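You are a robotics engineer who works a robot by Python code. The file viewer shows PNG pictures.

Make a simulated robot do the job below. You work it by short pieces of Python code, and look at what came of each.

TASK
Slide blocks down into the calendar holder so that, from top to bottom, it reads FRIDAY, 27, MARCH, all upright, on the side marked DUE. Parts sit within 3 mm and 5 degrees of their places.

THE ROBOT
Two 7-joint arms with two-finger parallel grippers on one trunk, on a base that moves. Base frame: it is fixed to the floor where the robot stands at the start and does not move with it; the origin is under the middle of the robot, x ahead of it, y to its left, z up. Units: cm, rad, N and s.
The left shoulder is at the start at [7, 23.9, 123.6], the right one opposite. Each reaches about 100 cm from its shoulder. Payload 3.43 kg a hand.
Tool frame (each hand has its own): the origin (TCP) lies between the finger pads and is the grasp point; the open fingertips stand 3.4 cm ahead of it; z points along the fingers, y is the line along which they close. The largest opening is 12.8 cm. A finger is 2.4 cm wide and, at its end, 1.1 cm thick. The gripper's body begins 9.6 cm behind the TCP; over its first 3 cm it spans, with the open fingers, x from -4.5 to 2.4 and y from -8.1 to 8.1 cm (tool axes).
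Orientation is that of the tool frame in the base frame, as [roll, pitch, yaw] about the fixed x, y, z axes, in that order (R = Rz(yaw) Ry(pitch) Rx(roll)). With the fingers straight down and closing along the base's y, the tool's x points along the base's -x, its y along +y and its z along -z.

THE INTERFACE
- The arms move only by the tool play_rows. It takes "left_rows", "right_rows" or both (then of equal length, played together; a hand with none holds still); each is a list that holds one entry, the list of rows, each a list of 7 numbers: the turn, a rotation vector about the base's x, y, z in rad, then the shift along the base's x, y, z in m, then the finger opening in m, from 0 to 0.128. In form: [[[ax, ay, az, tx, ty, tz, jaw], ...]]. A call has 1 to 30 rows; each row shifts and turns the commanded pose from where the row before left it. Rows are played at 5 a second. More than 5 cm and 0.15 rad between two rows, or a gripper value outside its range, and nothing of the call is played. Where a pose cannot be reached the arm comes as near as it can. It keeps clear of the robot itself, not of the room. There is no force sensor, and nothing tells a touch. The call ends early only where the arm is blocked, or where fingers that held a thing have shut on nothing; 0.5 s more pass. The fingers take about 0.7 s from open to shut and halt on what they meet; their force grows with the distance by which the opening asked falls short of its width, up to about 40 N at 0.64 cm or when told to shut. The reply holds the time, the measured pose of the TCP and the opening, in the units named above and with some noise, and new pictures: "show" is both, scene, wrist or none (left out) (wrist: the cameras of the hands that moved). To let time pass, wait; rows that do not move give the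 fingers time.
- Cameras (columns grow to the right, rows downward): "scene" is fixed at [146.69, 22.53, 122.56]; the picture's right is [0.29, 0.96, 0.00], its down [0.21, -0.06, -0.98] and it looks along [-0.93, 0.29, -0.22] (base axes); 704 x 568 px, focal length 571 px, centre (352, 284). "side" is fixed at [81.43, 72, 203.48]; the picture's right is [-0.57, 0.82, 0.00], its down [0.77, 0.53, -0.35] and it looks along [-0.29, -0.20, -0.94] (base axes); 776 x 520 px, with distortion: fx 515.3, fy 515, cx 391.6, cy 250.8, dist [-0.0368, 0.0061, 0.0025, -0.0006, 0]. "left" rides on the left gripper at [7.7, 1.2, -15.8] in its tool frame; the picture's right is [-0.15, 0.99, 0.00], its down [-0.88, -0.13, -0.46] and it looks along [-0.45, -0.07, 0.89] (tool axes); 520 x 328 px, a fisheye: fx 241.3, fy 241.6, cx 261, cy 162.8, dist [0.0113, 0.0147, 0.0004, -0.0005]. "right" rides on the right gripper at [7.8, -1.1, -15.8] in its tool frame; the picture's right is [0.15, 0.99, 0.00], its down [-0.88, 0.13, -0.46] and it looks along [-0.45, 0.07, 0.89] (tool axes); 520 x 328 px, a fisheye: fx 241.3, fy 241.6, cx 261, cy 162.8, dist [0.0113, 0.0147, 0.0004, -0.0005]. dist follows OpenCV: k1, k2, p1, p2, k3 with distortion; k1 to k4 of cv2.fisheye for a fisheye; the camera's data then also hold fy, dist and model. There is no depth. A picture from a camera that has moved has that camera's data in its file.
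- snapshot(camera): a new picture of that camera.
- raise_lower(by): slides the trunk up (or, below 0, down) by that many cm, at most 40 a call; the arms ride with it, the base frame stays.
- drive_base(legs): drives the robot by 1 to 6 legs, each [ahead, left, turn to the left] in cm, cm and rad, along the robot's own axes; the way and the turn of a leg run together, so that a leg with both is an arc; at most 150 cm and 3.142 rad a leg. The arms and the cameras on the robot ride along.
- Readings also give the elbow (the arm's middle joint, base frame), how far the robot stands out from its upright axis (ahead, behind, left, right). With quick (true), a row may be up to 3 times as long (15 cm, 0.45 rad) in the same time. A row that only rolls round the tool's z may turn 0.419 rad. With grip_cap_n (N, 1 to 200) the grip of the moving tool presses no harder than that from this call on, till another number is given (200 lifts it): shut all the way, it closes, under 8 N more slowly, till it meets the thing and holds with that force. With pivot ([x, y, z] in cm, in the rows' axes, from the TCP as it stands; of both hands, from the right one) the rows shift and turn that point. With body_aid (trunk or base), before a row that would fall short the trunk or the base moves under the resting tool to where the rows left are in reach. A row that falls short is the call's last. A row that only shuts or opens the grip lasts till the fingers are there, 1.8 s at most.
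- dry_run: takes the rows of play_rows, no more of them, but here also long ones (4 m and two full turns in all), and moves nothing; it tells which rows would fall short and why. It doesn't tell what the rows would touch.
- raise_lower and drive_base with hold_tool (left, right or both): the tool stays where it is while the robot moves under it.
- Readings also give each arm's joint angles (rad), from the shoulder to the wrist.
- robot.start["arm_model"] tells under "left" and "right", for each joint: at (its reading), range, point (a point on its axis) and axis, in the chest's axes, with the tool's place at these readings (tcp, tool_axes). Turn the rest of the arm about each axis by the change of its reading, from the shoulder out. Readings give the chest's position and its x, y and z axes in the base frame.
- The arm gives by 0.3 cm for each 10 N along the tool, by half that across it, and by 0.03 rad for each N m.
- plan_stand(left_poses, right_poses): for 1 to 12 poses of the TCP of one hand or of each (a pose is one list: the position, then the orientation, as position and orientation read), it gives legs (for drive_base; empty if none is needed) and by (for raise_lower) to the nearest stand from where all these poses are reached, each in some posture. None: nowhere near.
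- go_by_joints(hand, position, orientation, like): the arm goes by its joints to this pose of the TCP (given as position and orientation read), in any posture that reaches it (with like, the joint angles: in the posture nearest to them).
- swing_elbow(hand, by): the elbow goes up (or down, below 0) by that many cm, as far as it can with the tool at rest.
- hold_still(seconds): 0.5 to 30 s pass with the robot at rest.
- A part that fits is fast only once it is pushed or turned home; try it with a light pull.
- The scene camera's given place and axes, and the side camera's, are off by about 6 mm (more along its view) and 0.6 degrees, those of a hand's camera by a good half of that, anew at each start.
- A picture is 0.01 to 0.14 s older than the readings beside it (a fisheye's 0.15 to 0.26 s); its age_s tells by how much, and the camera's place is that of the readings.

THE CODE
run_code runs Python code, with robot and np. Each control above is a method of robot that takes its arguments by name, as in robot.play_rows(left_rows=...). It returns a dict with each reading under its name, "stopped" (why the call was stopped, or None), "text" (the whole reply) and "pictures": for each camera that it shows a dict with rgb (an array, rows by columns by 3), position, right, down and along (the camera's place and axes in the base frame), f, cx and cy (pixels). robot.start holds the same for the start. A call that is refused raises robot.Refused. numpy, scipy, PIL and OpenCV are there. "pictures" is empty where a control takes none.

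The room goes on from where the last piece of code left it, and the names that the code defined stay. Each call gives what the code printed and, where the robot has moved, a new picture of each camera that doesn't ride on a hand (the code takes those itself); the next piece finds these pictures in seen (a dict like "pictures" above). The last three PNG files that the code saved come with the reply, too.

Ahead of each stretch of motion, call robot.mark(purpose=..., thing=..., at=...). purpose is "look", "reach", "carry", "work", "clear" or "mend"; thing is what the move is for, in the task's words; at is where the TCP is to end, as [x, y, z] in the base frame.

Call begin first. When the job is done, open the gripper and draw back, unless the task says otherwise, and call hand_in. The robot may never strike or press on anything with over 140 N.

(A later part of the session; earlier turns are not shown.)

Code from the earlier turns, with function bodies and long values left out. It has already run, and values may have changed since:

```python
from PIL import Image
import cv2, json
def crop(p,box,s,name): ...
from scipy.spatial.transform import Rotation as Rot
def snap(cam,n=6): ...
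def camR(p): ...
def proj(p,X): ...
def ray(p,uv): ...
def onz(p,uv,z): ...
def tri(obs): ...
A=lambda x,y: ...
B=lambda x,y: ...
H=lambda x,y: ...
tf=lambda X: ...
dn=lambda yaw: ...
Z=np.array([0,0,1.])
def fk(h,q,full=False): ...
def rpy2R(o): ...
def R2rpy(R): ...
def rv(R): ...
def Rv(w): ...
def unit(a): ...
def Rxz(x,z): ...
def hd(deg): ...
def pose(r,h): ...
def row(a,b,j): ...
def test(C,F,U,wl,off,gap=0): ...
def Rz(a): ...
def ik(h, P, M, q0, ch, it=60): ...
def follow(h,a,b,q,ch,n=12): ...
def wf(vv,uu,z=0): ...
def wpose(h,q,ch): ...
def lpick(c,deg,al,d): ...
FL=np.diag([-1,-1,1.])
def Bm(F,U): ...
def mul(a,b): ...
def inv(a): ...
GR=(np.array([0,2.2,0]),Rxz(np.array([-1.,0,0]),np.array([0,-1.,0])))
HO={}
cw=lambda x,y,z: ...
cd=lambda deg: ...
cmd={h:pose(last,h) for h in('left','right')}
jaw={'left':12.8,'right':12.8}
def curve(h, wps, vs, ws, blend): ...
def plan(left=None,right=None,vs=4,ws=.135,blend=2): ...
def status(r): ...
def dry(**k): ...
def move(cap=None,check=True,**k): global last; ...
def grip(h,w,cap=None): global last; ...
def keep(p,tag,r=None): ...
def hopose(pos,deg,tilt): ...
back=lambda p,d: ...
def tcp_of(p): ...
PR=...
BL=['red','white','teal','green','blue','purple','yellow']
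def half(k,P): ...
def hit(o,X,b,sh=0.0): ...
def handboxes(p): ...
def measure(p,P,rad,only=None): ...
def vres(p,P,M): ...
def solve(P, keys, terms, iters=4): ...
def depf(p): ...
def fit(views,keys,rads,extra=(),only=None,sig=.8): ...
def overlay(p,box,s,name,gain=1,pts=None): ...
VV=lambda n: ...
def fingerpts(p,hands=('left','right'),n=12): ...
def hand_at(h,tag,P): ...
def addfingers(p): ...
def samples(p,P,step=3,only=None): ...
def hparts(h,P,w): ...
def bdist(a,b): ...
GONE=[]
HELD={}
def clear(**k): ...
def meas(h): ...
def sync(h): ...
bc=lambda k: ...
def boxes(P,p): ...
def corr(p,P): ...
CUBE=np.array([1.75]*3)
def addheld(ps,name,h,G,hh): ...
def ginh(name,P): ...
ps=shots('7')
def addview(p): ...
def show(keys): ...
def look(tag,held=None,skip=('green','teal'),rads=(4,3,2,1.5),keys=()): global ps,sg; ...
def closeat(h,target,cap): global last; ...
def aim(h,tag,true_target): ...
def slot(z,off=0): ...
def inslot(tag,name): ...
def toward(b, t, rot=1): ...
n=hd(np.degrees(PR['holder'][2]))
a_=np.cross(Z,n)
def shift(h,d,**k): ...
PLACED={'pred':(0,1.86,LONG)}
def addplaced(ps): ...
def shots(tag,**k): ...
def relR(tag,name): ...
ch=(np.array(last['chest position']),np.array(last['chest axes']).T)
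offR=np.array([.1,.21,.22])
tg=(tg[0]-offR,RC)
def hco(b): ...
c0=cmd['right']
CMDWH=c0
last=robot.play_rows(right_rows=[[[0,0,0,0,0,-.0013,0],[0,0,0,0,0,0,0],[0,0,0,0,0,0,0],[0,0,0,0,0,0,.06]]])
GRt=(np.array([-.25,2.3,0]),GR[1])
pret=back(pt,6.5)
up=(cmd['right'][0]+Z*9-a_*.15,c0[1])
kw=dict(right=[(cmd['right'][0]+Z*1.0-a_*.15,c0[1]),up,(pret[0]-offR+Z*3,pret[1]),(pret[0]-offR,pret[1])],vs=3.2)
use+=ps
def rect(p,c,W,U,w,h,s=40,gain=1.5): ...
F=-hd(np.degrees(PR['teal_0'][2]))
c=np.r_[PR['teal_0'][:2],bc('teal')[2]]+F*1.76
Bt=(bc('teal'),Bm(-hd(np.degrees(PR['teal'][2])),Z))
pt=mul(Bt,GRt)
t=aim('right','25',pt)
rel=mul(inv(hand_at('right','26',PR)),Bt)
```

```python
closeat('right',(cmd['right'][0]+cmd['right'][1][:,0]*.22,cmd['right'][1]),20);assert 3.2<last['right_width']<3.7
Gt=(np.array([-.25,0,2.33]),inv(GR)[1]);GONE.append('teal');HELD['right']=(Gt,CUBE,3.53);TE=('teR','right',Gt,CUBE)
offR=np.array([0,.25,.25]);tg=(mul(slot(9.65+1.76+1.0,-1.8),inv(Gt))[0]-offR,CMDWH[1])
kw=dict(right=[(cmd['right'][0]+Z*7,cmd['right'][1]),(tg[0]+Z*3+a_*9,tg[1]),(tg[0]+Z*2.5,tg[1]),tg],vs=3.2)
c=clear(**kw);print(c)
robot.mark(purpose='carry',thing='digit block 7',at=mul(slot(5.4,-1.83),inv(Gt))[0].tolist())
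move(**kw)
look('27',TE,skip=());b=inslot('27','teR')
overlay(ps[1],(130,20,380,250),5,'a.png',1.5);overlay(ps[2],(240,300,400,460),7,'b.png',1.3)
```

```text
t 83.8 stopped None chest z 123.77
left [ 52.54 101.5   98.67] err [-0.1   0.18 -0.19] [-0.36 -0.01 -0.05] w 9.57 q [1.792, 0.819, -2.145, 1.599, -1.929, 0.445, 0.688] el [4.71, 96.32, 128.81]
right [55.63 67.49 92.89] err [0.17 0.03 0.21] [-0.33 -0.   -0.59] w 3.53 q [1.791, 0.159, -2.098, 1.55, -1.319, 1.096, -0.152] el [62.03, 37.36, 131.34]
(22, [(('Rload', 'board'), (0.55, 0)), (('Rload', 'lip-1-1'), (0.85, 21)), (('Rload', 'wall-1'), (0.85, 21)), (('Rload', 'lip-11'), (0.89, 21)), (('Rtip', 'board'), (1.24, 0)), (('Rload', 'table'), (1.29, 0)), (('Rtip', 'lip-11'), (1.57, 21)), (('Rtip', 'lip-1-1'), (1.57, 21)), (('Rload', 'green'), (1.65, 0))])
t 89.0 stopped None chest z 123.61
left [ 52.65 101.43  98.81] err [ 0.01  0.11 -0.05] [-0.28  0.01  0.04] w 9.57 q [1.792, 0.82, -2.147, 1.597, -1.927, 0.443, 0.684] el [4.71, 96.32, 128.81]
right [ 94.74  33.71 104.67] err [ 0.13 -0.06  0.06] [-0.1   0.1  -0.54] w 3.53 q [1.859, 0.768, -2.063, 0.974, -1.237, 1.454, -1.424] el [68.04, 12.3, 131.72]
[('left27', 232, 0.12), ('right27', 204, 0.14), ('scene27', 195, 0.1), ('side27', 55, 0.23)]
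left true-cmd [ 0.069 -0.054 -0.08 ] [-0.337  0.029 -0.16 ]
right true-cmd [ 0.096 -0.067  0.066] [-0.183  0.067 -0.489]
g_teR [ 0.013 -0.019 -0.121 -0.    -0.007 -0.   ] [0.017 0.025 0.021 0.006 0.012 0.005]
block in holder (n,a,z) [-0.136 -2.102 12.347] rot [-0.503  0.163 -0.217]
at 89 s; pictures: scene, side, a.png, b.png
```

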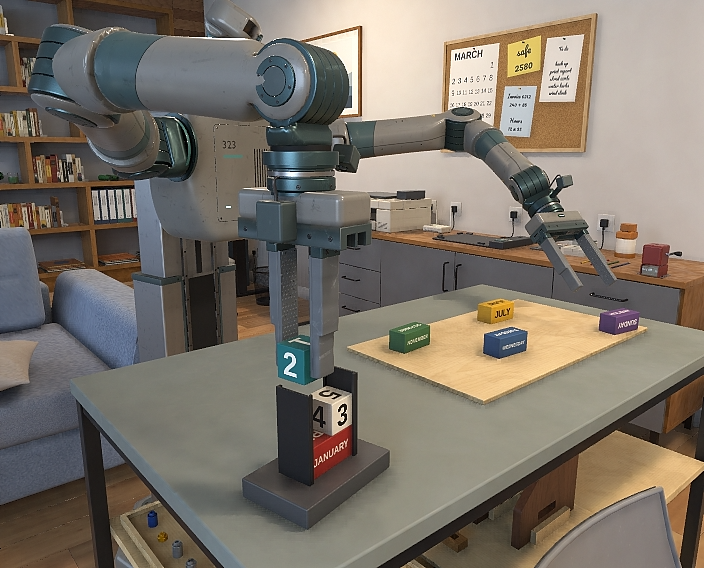

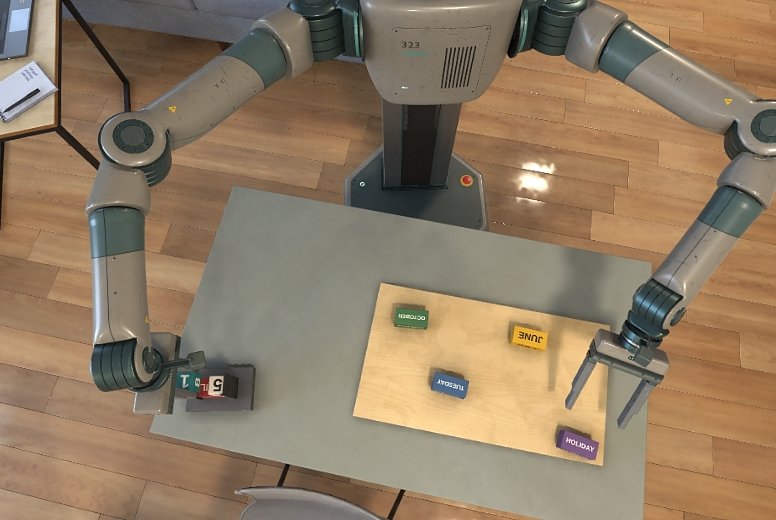

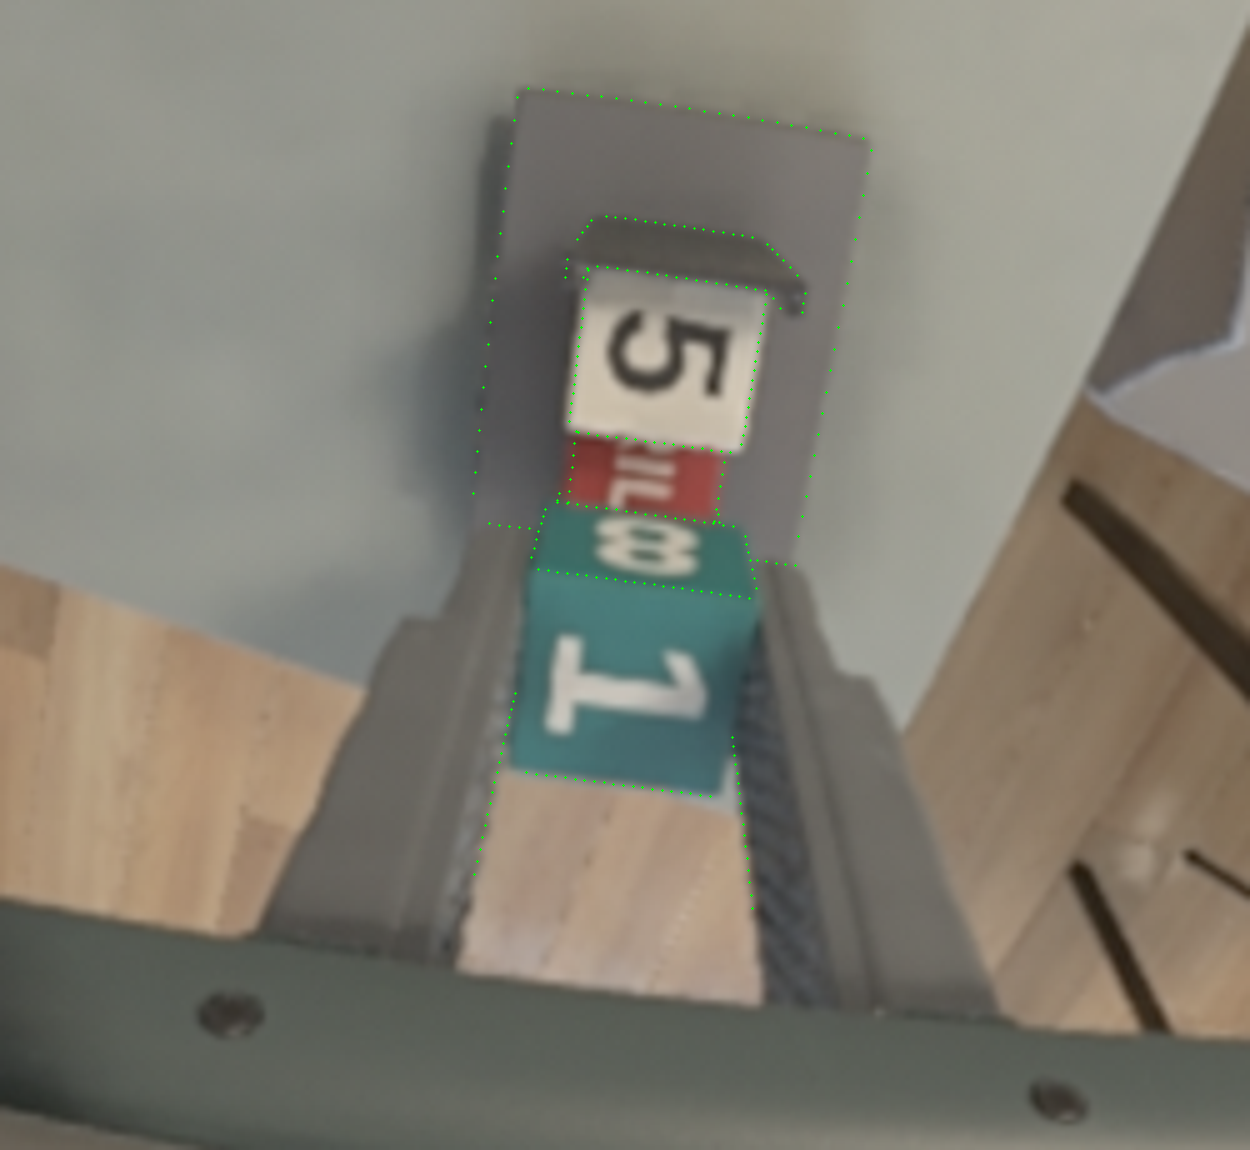

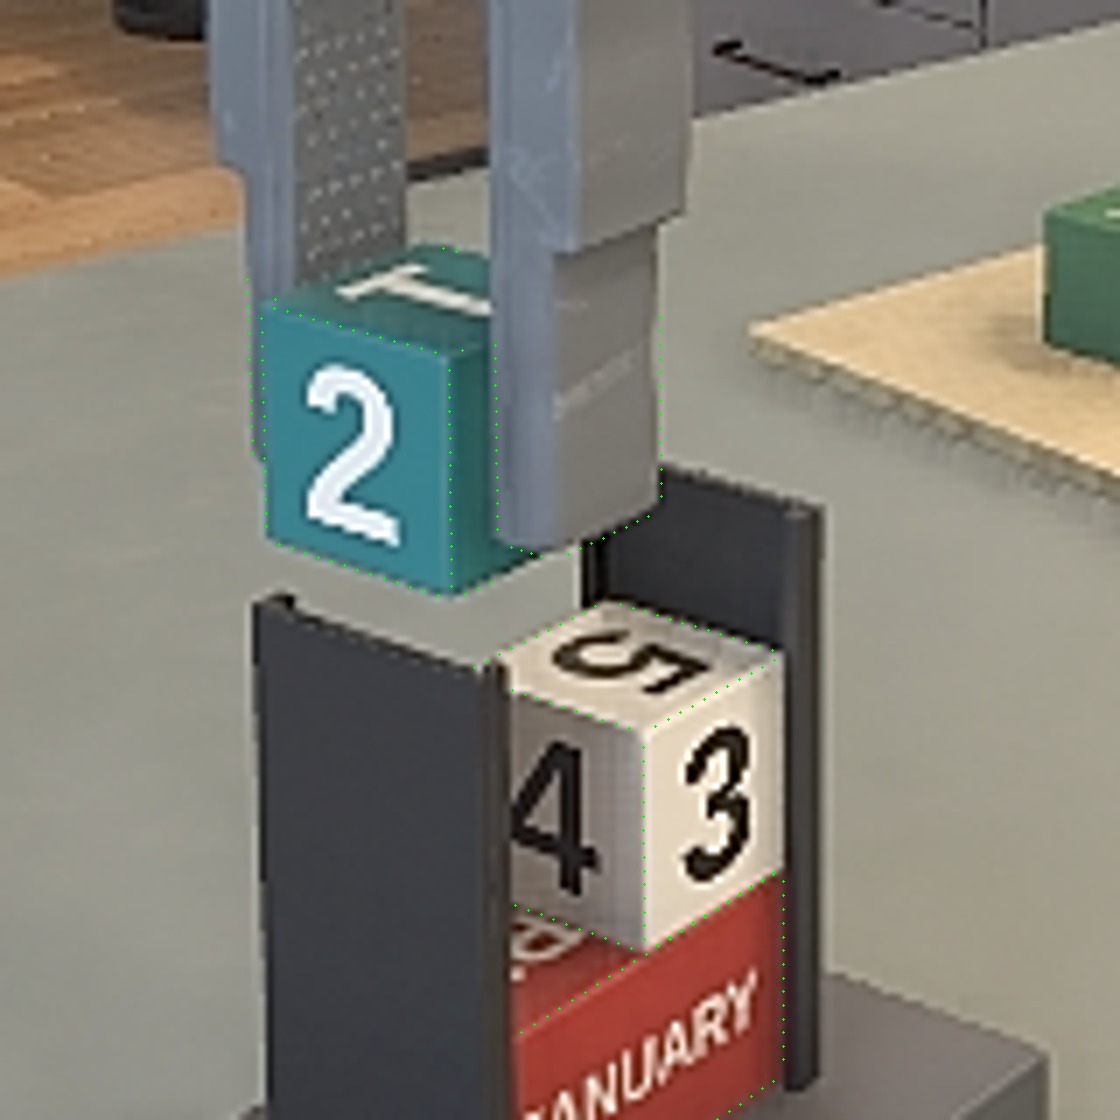

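```python
move(right=[toward(b,slot(9.65+1.76+.35,-1.74),.6)],vs=.4,blend=1)
look('28',TE,skip=());b=inslot('28','teR');d=hco(b)
if abs(d[0]+.02)<.09 and abs(d[1]+1.74)<.11:
    shift('right',-Z*1.0-n*(d[0]+.02)*.7-a_*(d[1]+1.74)*.7,vs=.35,blend=1)
    look('29',TE,skip=());b=inslot('29','teR');d=hco(b)
    if d[2]<10.9:
        shift('right',-Z*(d[2]-9.3)-n*(d[0]+.02)*.7-a_*(d[1]+1.85),vs=.5,blend=1)
        look('30',TE,skip=(),keys=['s_pwh']);b=inslot('30','teR');d=hco(b);show(['s_pwh'])
overlay(ps[1],(190,40,330,190),8,'a.png',1.5);ps[2]['skip']=['board']+BL;overlay(ps[2],(260,340,380,450),10,'b.png',1.3)
```

```text
t 90.2 stopped None chest z 123.61
left [ 52.64 101.43  98.81] err [-0.    0.11 -0.05] [-0.28  0.01  0.04] w 9.57 q [1.792, 0.82, -2.147, 1.599, -1.927, 0.443, 0.684] el [4.71, 96.32, 128.81]
right [ 94.59  34.12 104.23] err [ 0.08 -0.01  0.21] [-0.4   0.01 -0.67] w 3.53 q [1.85, 0.763, -2.061, 0.976, -1.237, 1.445, -1.417] el [68.01, 12.46, 131.11]
[('left28', 233, 0.11), ('right28', 201, 0.17), ('scene28', 191, 0.1), ('side28', 49, 0.24)]
left true-cmd [ 0.065 -0.054 -0.087] [-0.336  0.03  -0.155]
right true-cmd [-0.004  0.057  0.105] [-0.499  0.004 -0.607]
g_teR [ 0.023 -0.007 -0.119 -0.     0.002  0.   ] [0.018 0.026 0.021 0.006 0.012 0.005]
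block in holder (n,a,z) [-0.001 -1.584 11.799] rot [ 0.013  0.189 -0.235]
at 90 s; pictures: scene, side, a.png, b.png
```

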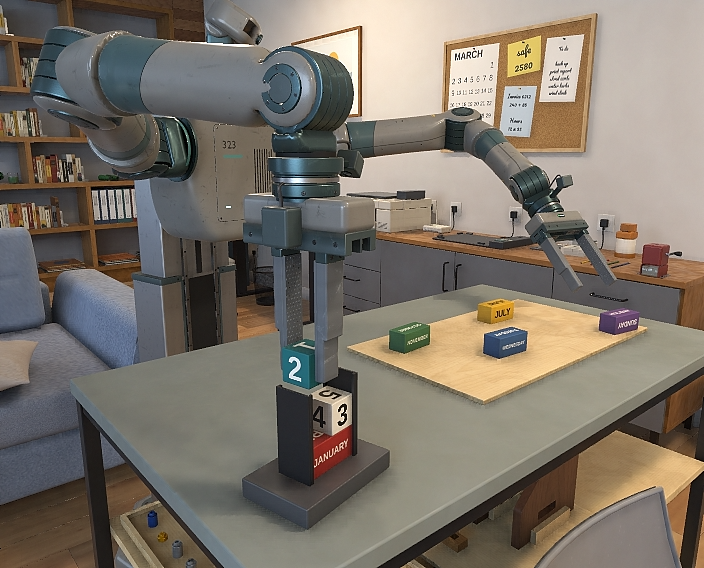

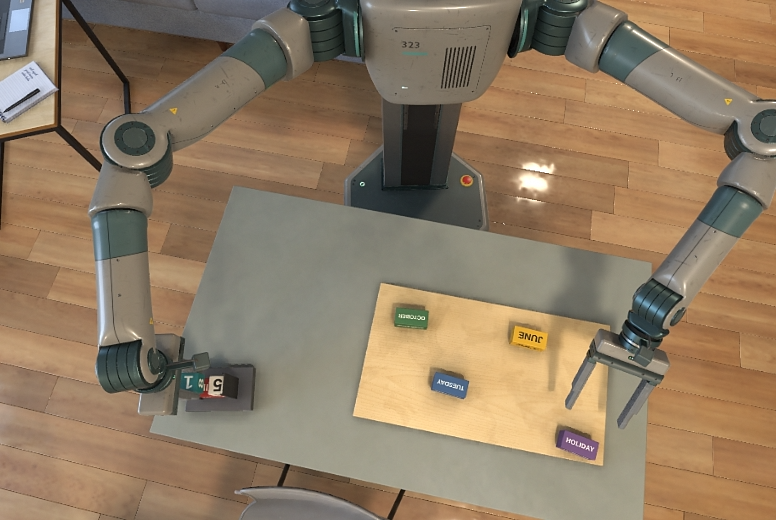

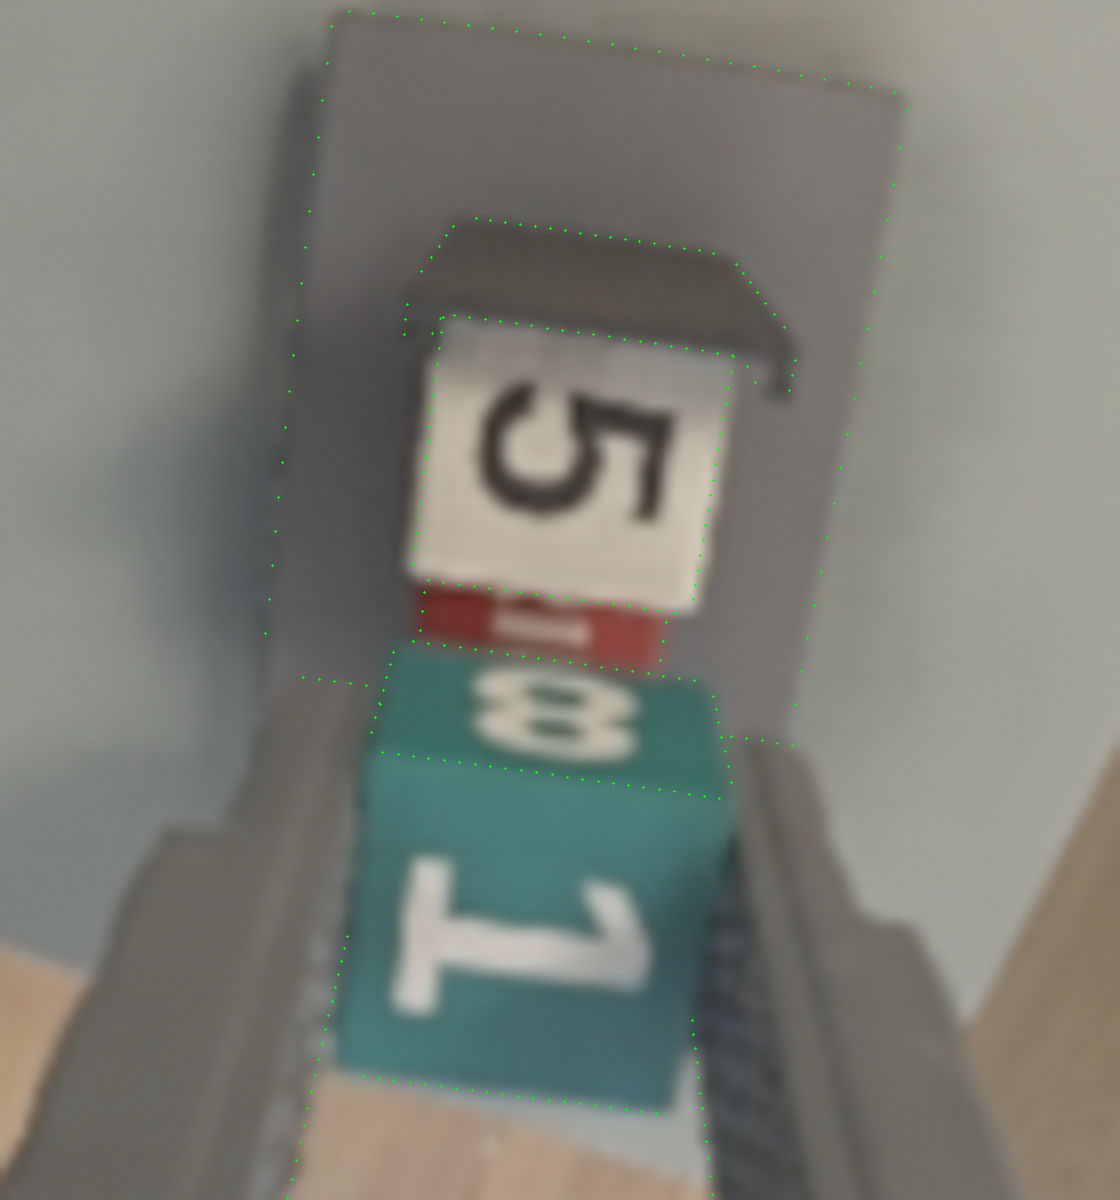

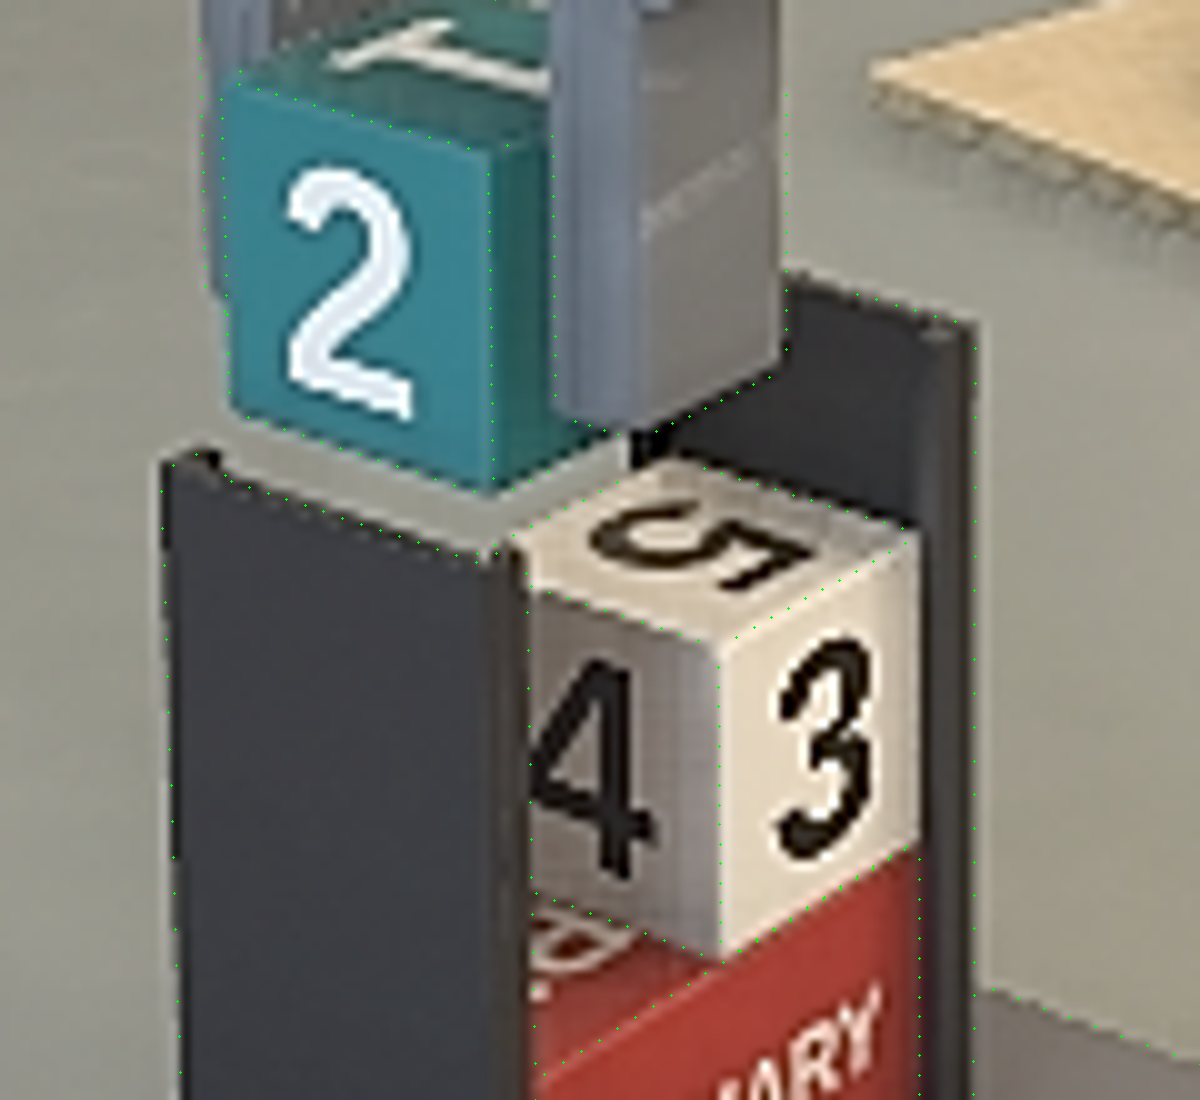

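```python
shift('right',-Z*1.1-a_*.12,vs=.35,blend=1)
look('29',TE,skip=());b=inslot('29','teR');d=hco(b)
if d[2]<10.9:
    shift('right',-Z*(d[2]-9.3)-n*(d[0]+.02)*.7-a_*(d[1]+1.85),vs=.5,blend=1)
    look('30',TE,skip=(),keys=['s_pwh']);b=inslot('30','teR');d=hco(b);show(['s_pwh'])
overlay(ps[1],(190,40,330,190),8,'a.png',1.5);ps[2]['skip']=['board']+BL;overlay(ps[2],(260,340,380,450),10,'b.png',1.3)
```

```text
t 91.6 stopped None chest z 123.61
left [ 52.63 101.43  98.81] err [-0.01  0.11 -0.05] [-0.28  0.01  0.04] w 9.57 q [1.792, 0.82, -2.147, 1.597, -1.925, 0.443, 0.684] el [4.71, 96.32, 128.81]
right [ 94.69  34.04 103.23] err [0.11 0.   0.31] [-0.47  0.1  -0.67] w 3.53 q [1.833, 0.763, -2.059, 0.97, -1.241, 1.431, -1.421] el [68.25, 12.83, 131.01]
[('left29', 235, 0.12), ('right29', 200, 0.15), ('scene29', 172, 0.12), ('side29', 48, 0.2)]
left true-cmd [ 0.065 -0.052 -0.083] [-0.333  0.026 -0.154]
right true-cmd [0.073 0.084 0.188] [-0.571  0.039 -0.562]
g_teR [-0.002 -0.023 -0.095 -0.    -0.003  0.001] [0.024 0.027 0.034 0.006 0.013 0.005]
block in holder (n,a,z) [ 0.059 -1.752 10.758] rot [-0.312  0.251 -0.211]
t 92.7 stopped None chest z 123.54
left [ 52.62 101.45  98.82] err [-0.02  0.13 -0.04] [-0.28  0.01  0.04] w 9.57 q [1.796, 0.82, -2.147, 1.599, -1.922, 0.445, 0.682] el [4.71, 96.32, 128.81]
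right [ 94.72  33.8  101.69] err [ 0.13 -0.12  0.23] [-0.4   0.01 -0.67] w 3.53 q [1.829, 0.761, -2.098, 0.976, -1.218, 1.396, -1.426] el [68.16, 12.9, 130.28]
[('left30', 235, 0.11), ('right30', 206, 0.14), ('scene30', 138, 0.08), ('side30', 46, 0.21)]
left true-cmd [ 0.059 -0.034 -0.089] [-0.322  0.028 -0.138]
right true-cmd [0.068 0.048 0.129] [-0.467 -0.054 -0.569]
g_teR [ 0.057 -0.017 -0.191 -0.    -0.     0.001] [0.025 0.03  0.038 0.006 0.013 0.006]
block in holder (n,a,z) [-0.011 -1.816  9.337] rot [-0.09   0.119 -0.255]
s_pwh [-0.075  1.879  5.456  0.002] [0.029 0.028 0.032 0.014]
at 93 s; pictures: scene, side, a.png, b.png
```

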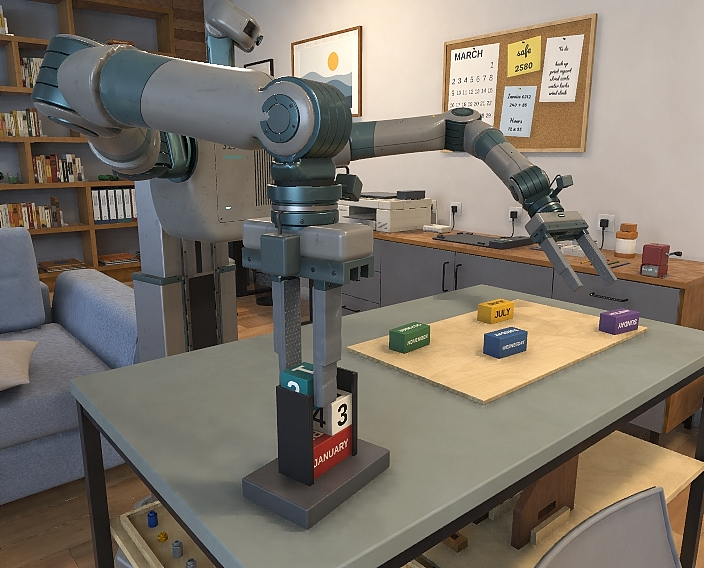

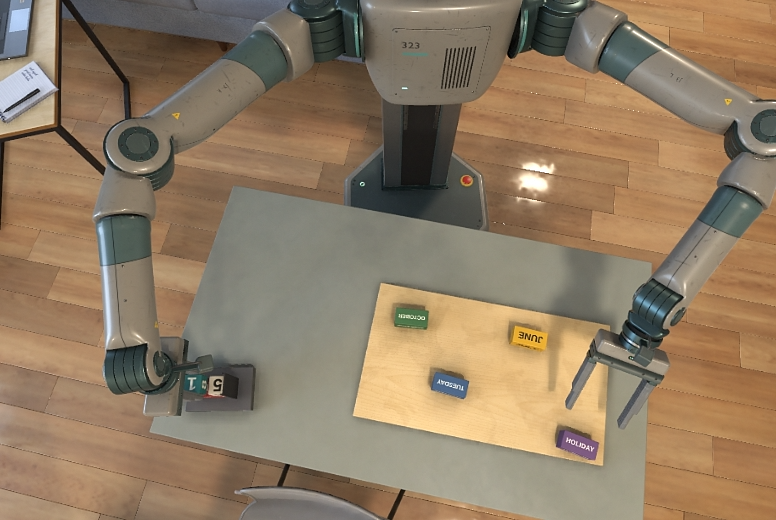

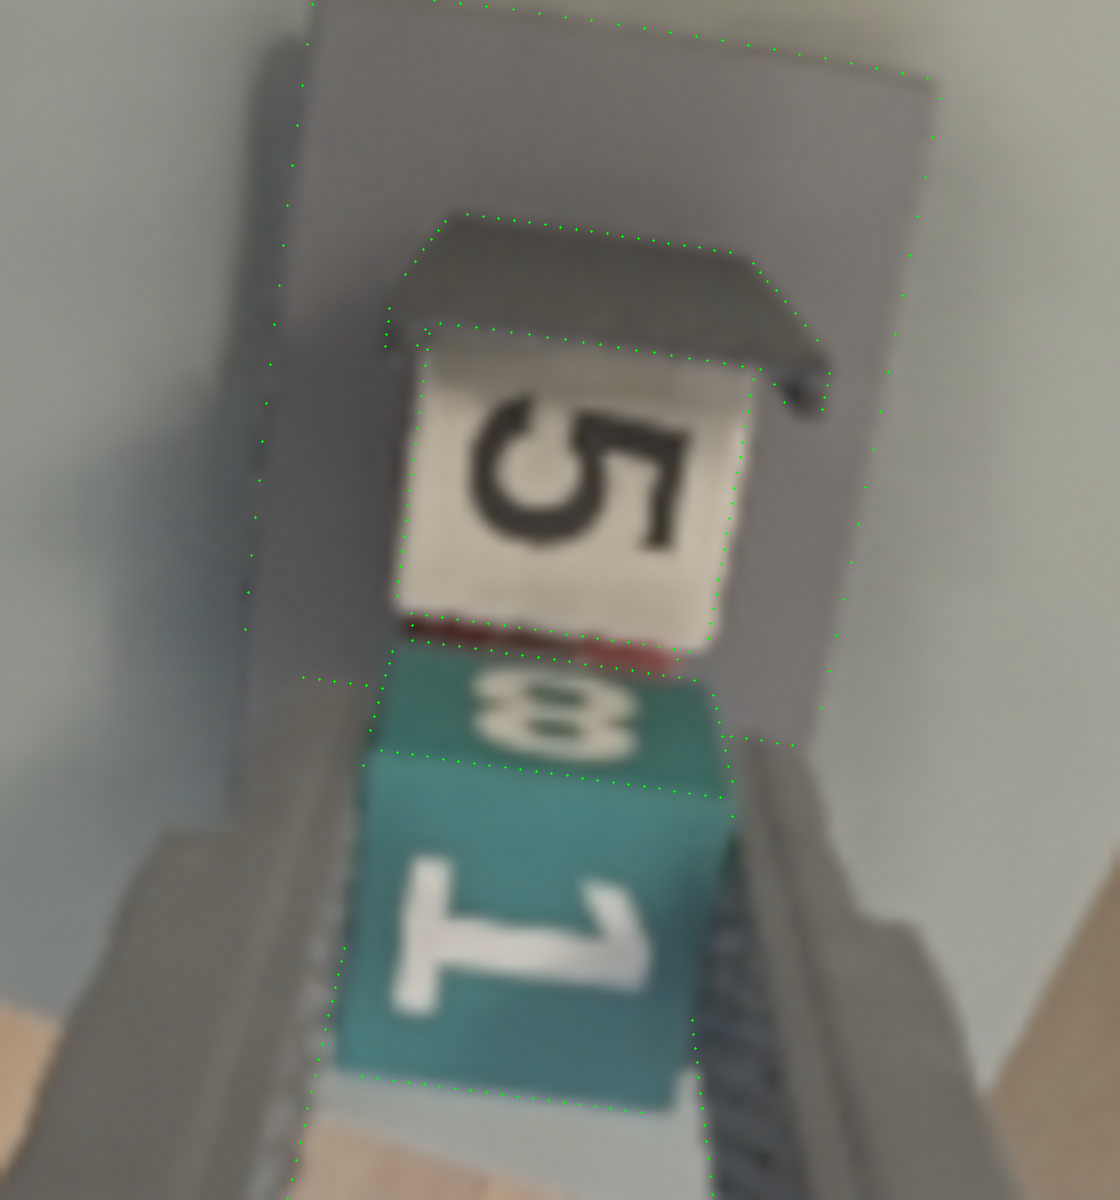

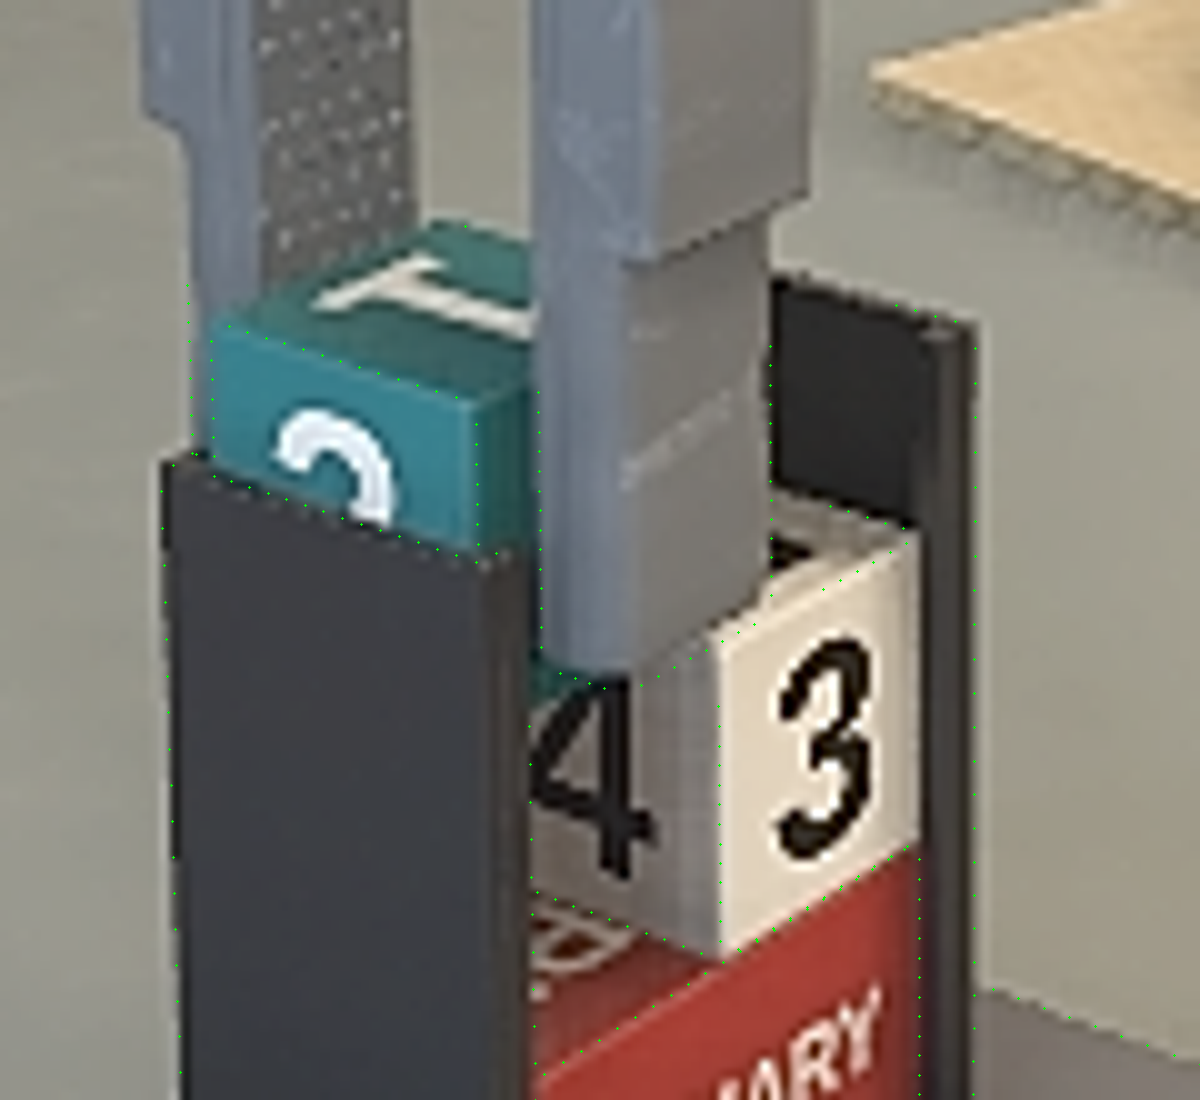

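```python
shift('right',-Z*.9-a_*.03,vs=.35,blend=1)
look('31',TE,skip=());b=inslot('31','teR');d=hco(b)
if d[2]<8.65:
    shift('right',-Z*(d[2]-5.45)-n*(d[0]+.03)*.6-a_*(d[1]+1.82)*.6,vs=.6,blend=2)
    look('32',TE,skip=());b=inslot('32','teR');d=hco(b)
overlay(ps[1],(170,40,350,210),7,'a.png',1.5);ps[2]['skip']=['board']+BL;overlay(ps[2],(230,350,400,540),6,'b.png',1.3)
```

```text
t 93.8 stopped None chest z 123.54
left [ 52.62 101.44  98.81] err [-0.02  0.12 -0.05] [-0.28  0.01  0.04] w 9.57 q [1.796, 0.82, -2.147, 1.599, -1.922, 0.445, 0.682] el [4.71, 96.32, 128.81]
right [ 94.78  33.89 100.79] err [ 0.17 -0.01  0.23] [-0.4   0.01 -0.67] w 3.53 q [1.815, 0.763, -2.096, 0.979, -1.223, 1.382, -1.424] el [68.16, 12.57, 130.09]
[('left31', 232, 0.11), ('right31', 222, 0.14), ('scene31', 133, 0.11), ('side31', 35, 0.21)]
left true-cmd [ 0.048 -0.029 -0.095] [-0.331  0.032 -0.135]
right true-cmd [0.056 0.082 0.168] [-0.555  0.025 -0.494]
g_teR [ 0.035 -0.015 -0.117 -0.001  0.011 -0.   ] [0.021 0.031 0.039 0.006 0.01  0.006]
block in holder (n,a,z) [-0.003 -1.835  8.402] rot [ 0.537  0.21  -0.098]
t 95.5 stopped None chest z 123.54
left [ 52.63 101.44  98.81] err [-0.01  0.12 -0.05] [-0.28  0.01  0.04] w 9.57 q [1.796, 0.82, -2.147, 1.599, -1.922, 0.445, 0.682] el [4.71, 96.32, 128.81]
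right [94.75 33.96 97.84] err [0.16 0.06 0.23] [-0.09  0.16 -0.67] w 3.53 q [1.768, 0.768, -2.089, 0.981, -1.23, 1.335, -1.422] el [68.67, 12.45, 128.47]
[('left32', 234, 0.12), ('right32', 195, 0.18), ('scene32', 82, 0.14), ('side32', 27, 0.22)]
left true-cmd [ 0.064 -0.052 -0.083] [-0.341  0.02  -0.162]
right true-cmd [0.035 0.055 0.281] [-0.15  -0.104 -0.604]
g_teR [ 0.245 -0.005 -0.11  -0.    -0.006 -0.   ] [0.09  0.039 0.113 0.006 0.046 0.006]
block in holder (n,a,z) [-0.029 -1.616  5.556] rot [-0.224 -0.095 -0.21 ]
at 95 s; pictures: scene, side, a.png, b.png
```

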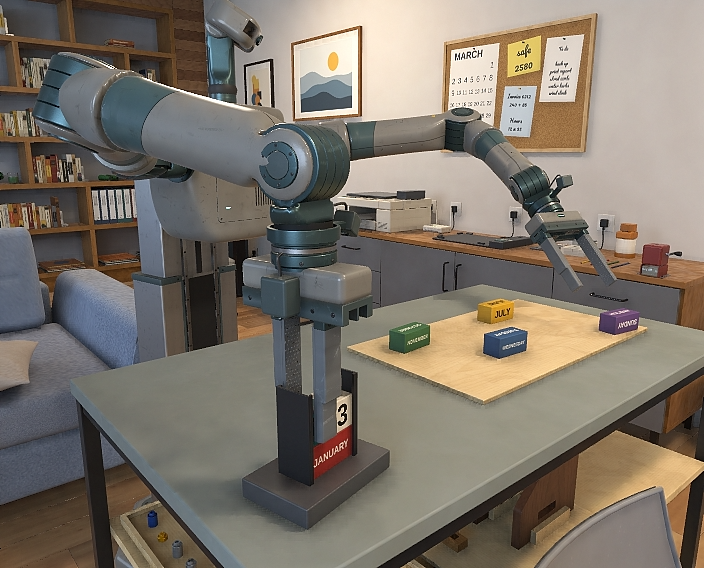

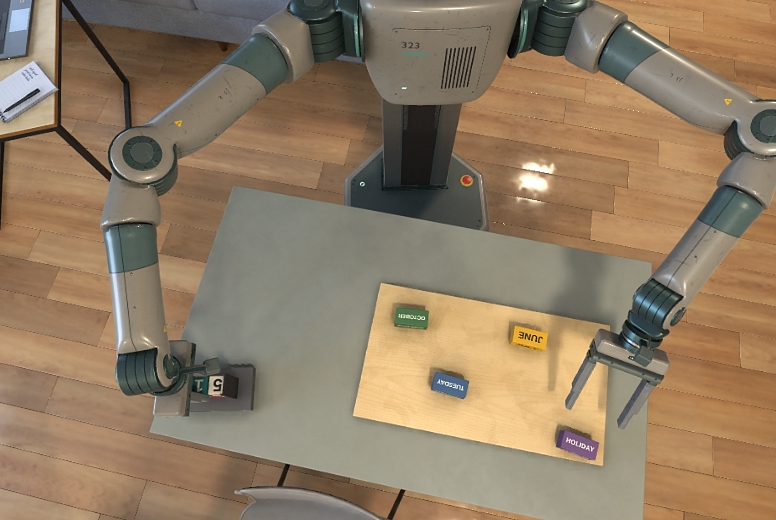

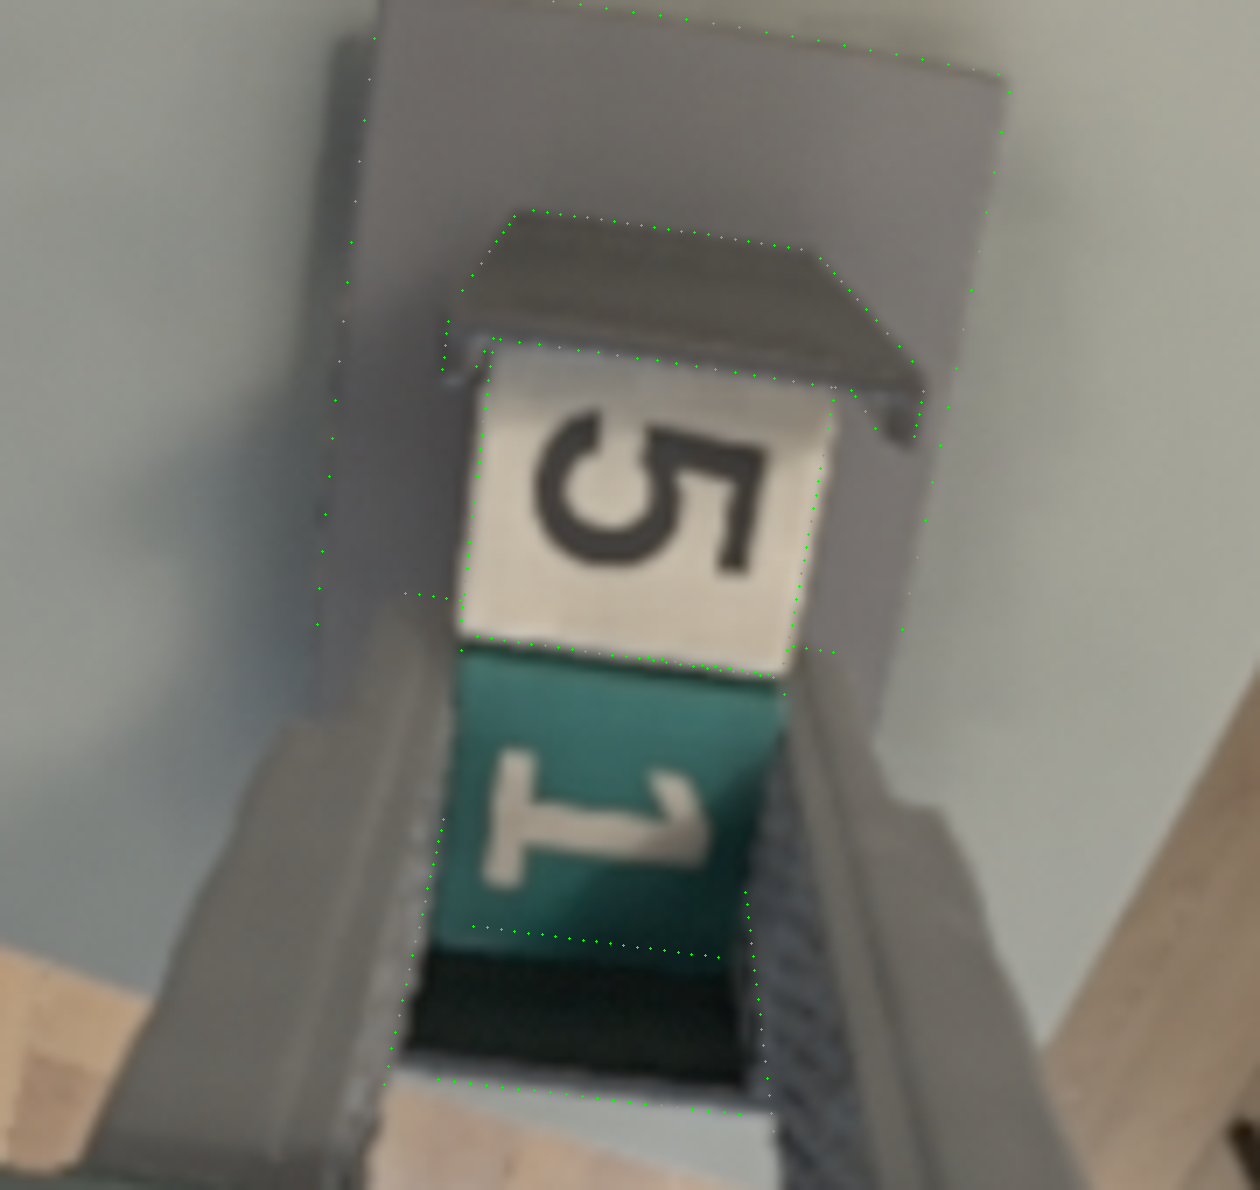

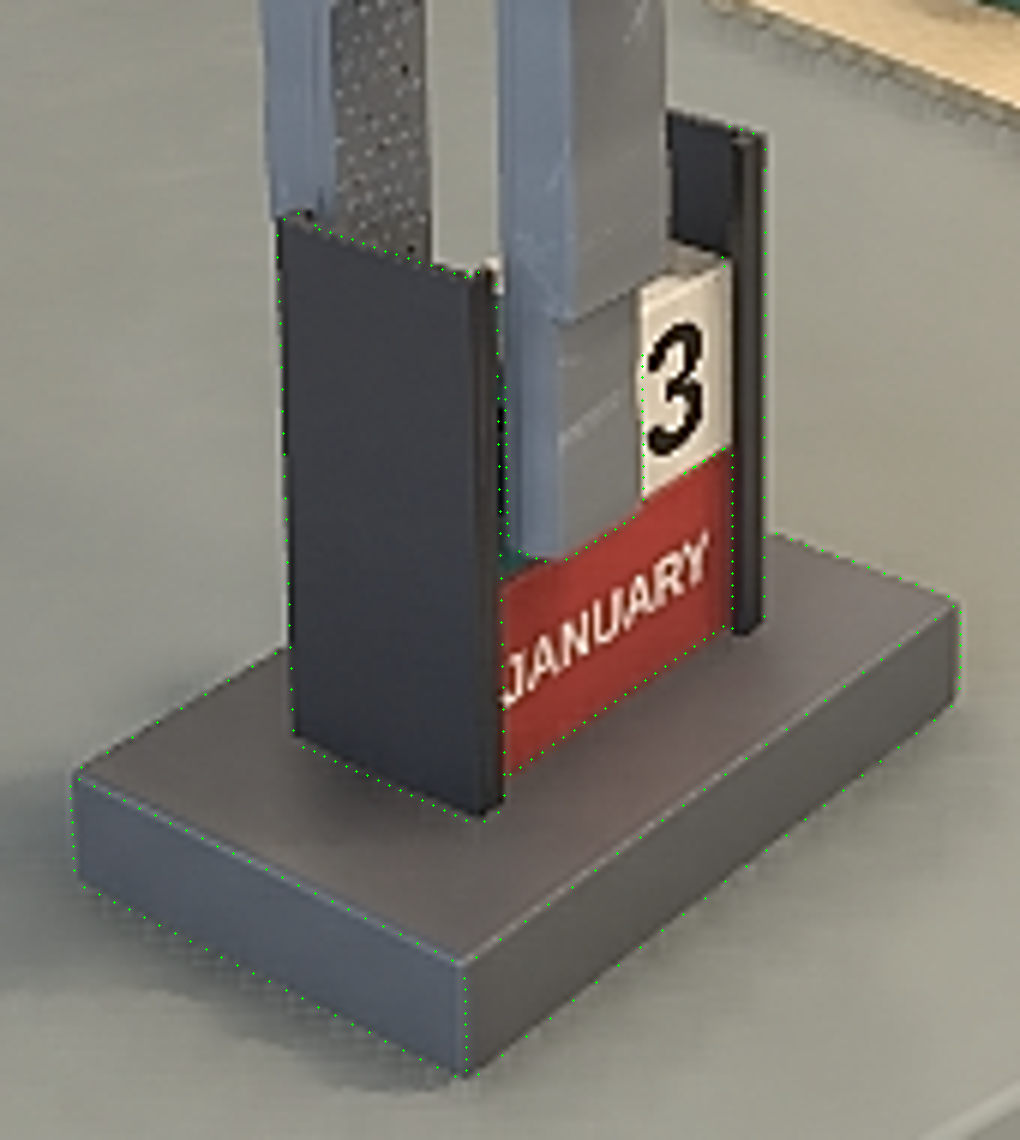

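```python
c0=cmd['right'];CMDTE=c0
last=robot.play_rows(right_rows=[[[0,0,0,0,0,-.0008,0],[0,0,0,0,0,0,0],[0,0,0,0,0,0,.06]]]);cmd['right']=(c0[0]-Z*.08,c0[1]);jaw['right']=6.0;status(last)
del HELD['right'];PLACED['pte']=(-1.83,5.45,CUBE)
HBp=mul(ch,HO['pu1']);HBp=(HBp[0],Rot.from_matrix(HBp[1]).as_matrix());Rs=back(mul(HBp,GR),8.5);offR=np.array([.03,.12,.2])
kw=dict(right=[(cmd['right'][0]+Z*9,c0[1]),(Rs[0]-offR,Rs[1])],vs=3)
print(clear(**kw),dry(right=kw['right']+[mul(HBp,GR)]))
robot.mark(purpose='clear',thing='digit block 7',at=Rs[0].tolist())
move(**kw)
look('33',skip=(),keys=['purple']);show(['purple'])
Bpu=(bc('purple'),Bm(-hd(np.degrees(PR['purple'][2])),-Z));pp_=lpick(bc('purple'),np.degrees(PR['purple'][2]),45,2.8);pk=(pp_[0],pp_[1]@FL);t=aim('left','33',pk)
print(clear(left=[t],vs=1.5))
robot.mark(purpose='reach',thing='FRIDAY block',at=pk[0].tolist())
move(left=[t],vs=1.5)
look('34',skip=());rel=mul(inv(hand_at('left','34',PR)),Bpu);print(rel)
overlay(ps[0],(0,0,520,328),2.8,'a.png');ps[2]['skip']=[];overlay(ps[2],(230,280,670,540),3.3,'b.png',1.2)
```

```text
t 96.5 stopped None chest z 123.54
left [ 52.64 101.42  98.8 ] err [-0.    0.1  -0.06] [-0.28  0.01  0.04] w 9.57 q [1.796, 0.82, -2.147, 1.599, -1.922, 0.445, 0.682] el [4.71, 96.32, 128.81]
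right [94.74 33.97 97.67] err [0.15 0.07 0.14] [-0.09  0.16 -0.67] w 6.02 q [1.765, 0.766, -2.089, 0.979, -1.229, 1.335, -1.424] el [68.43, 12.92, 128.35]
(17, [(('Rfing', 'lip-11'), (0.94, 0)), (('Rtip', 'lip-11'), (0.95, 1)), (('Rfing', 'lip-1-1'), (1.07, 0)), (('Rtip', 'lip-1-1'), (1.07, 1)), (('Rtip', 'wall-1'), (1.23, 0)), (('Rfing', 'wall-1'), (1.23, 0))]) (18, 'every row is in reach')
t 100.3 stopped None chest z 123.64
left [ 52.62 101.44  98.81] err [-0.02  0.12 -0.05] [-0.28  0.01  0.04] w 9.57 q [1.792, 0.819, -2.147, 1.597, -1.925, 0.443, 0.684] el [4.71, 96.32, 128.81]
right [ 77.13  53.67 114.54] err [ 0.1  -0.12  0.19] [-0.22  0.37 -0.  ] w 6.02 q [1.766, 0.853, -1.843, 1.276, -0.375, 1.148, -0.227] el [67.95, 9.38, 128.96]
[('left33', 232, 0.12), ('right33', 271, 0.12), ('scene33', 155, 0.12), ('side33', 50, 0.22)]
left true-cmd [ 0.057 -0.031 -0.064] [-0.331  0.019 -0.176]
right true-cmd [ 0.104 -0.286 -0.079] [-0.461  0.048  0.089]
purple [ 60.716 103.26    0.237] [0.042 0.036 0.009]
(8, [(('Ltip', 'board'), (0.52, 7)), (('Ltip', 'purple'), (1.15, 7)), (('Lfing', 'purple'), (1.24, 7)), (('Ltip', 'table'), (1.25, 7)), (('Lfing', 'board'), (2.91, 7))])
t 102.9 stopped None chest z 123.18
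left [ 58.77 102.85  92.42] err [ 0.04  0.02 -0.21] [-0.23  0.07 -0.23] w 9.57 q [1.663, 0.646, -2.161, 1.326, -1.812, 0.328, 0.581] el [12.4, 94.36, 124.93]
right [ 77.16  53.64 114.53] err [ 0.13 -0.15  0.18] [-0.13  0.29  0.05] w 6.02 q [1.772, 0.855, -1.841, 1.276, -0.375, 1.15, -0.223] el [68.01, 9.09, 128.71]
[('left34', 218, 0.14), ('right34', 256, 0.13), ('scene34', 163, 0.16), ('side34', 50, 0.26)]
left true-cmd [ 0.097  0.018 -0.191] [-0.197 -0.008 -0.168]
right true-cmd [ 0.001 -0.108  0.052] [-0.187  0.233  0.012]
(array([0.052, 0.042, 2.675]), array([[-0.001, -0.708, -0.706],
       [-1.   ,  0.002, -0.   ],
       [ 0.002,  0.706, -0.708]]))
at 103 s; pictures: scene, side, a.png, b.png
```

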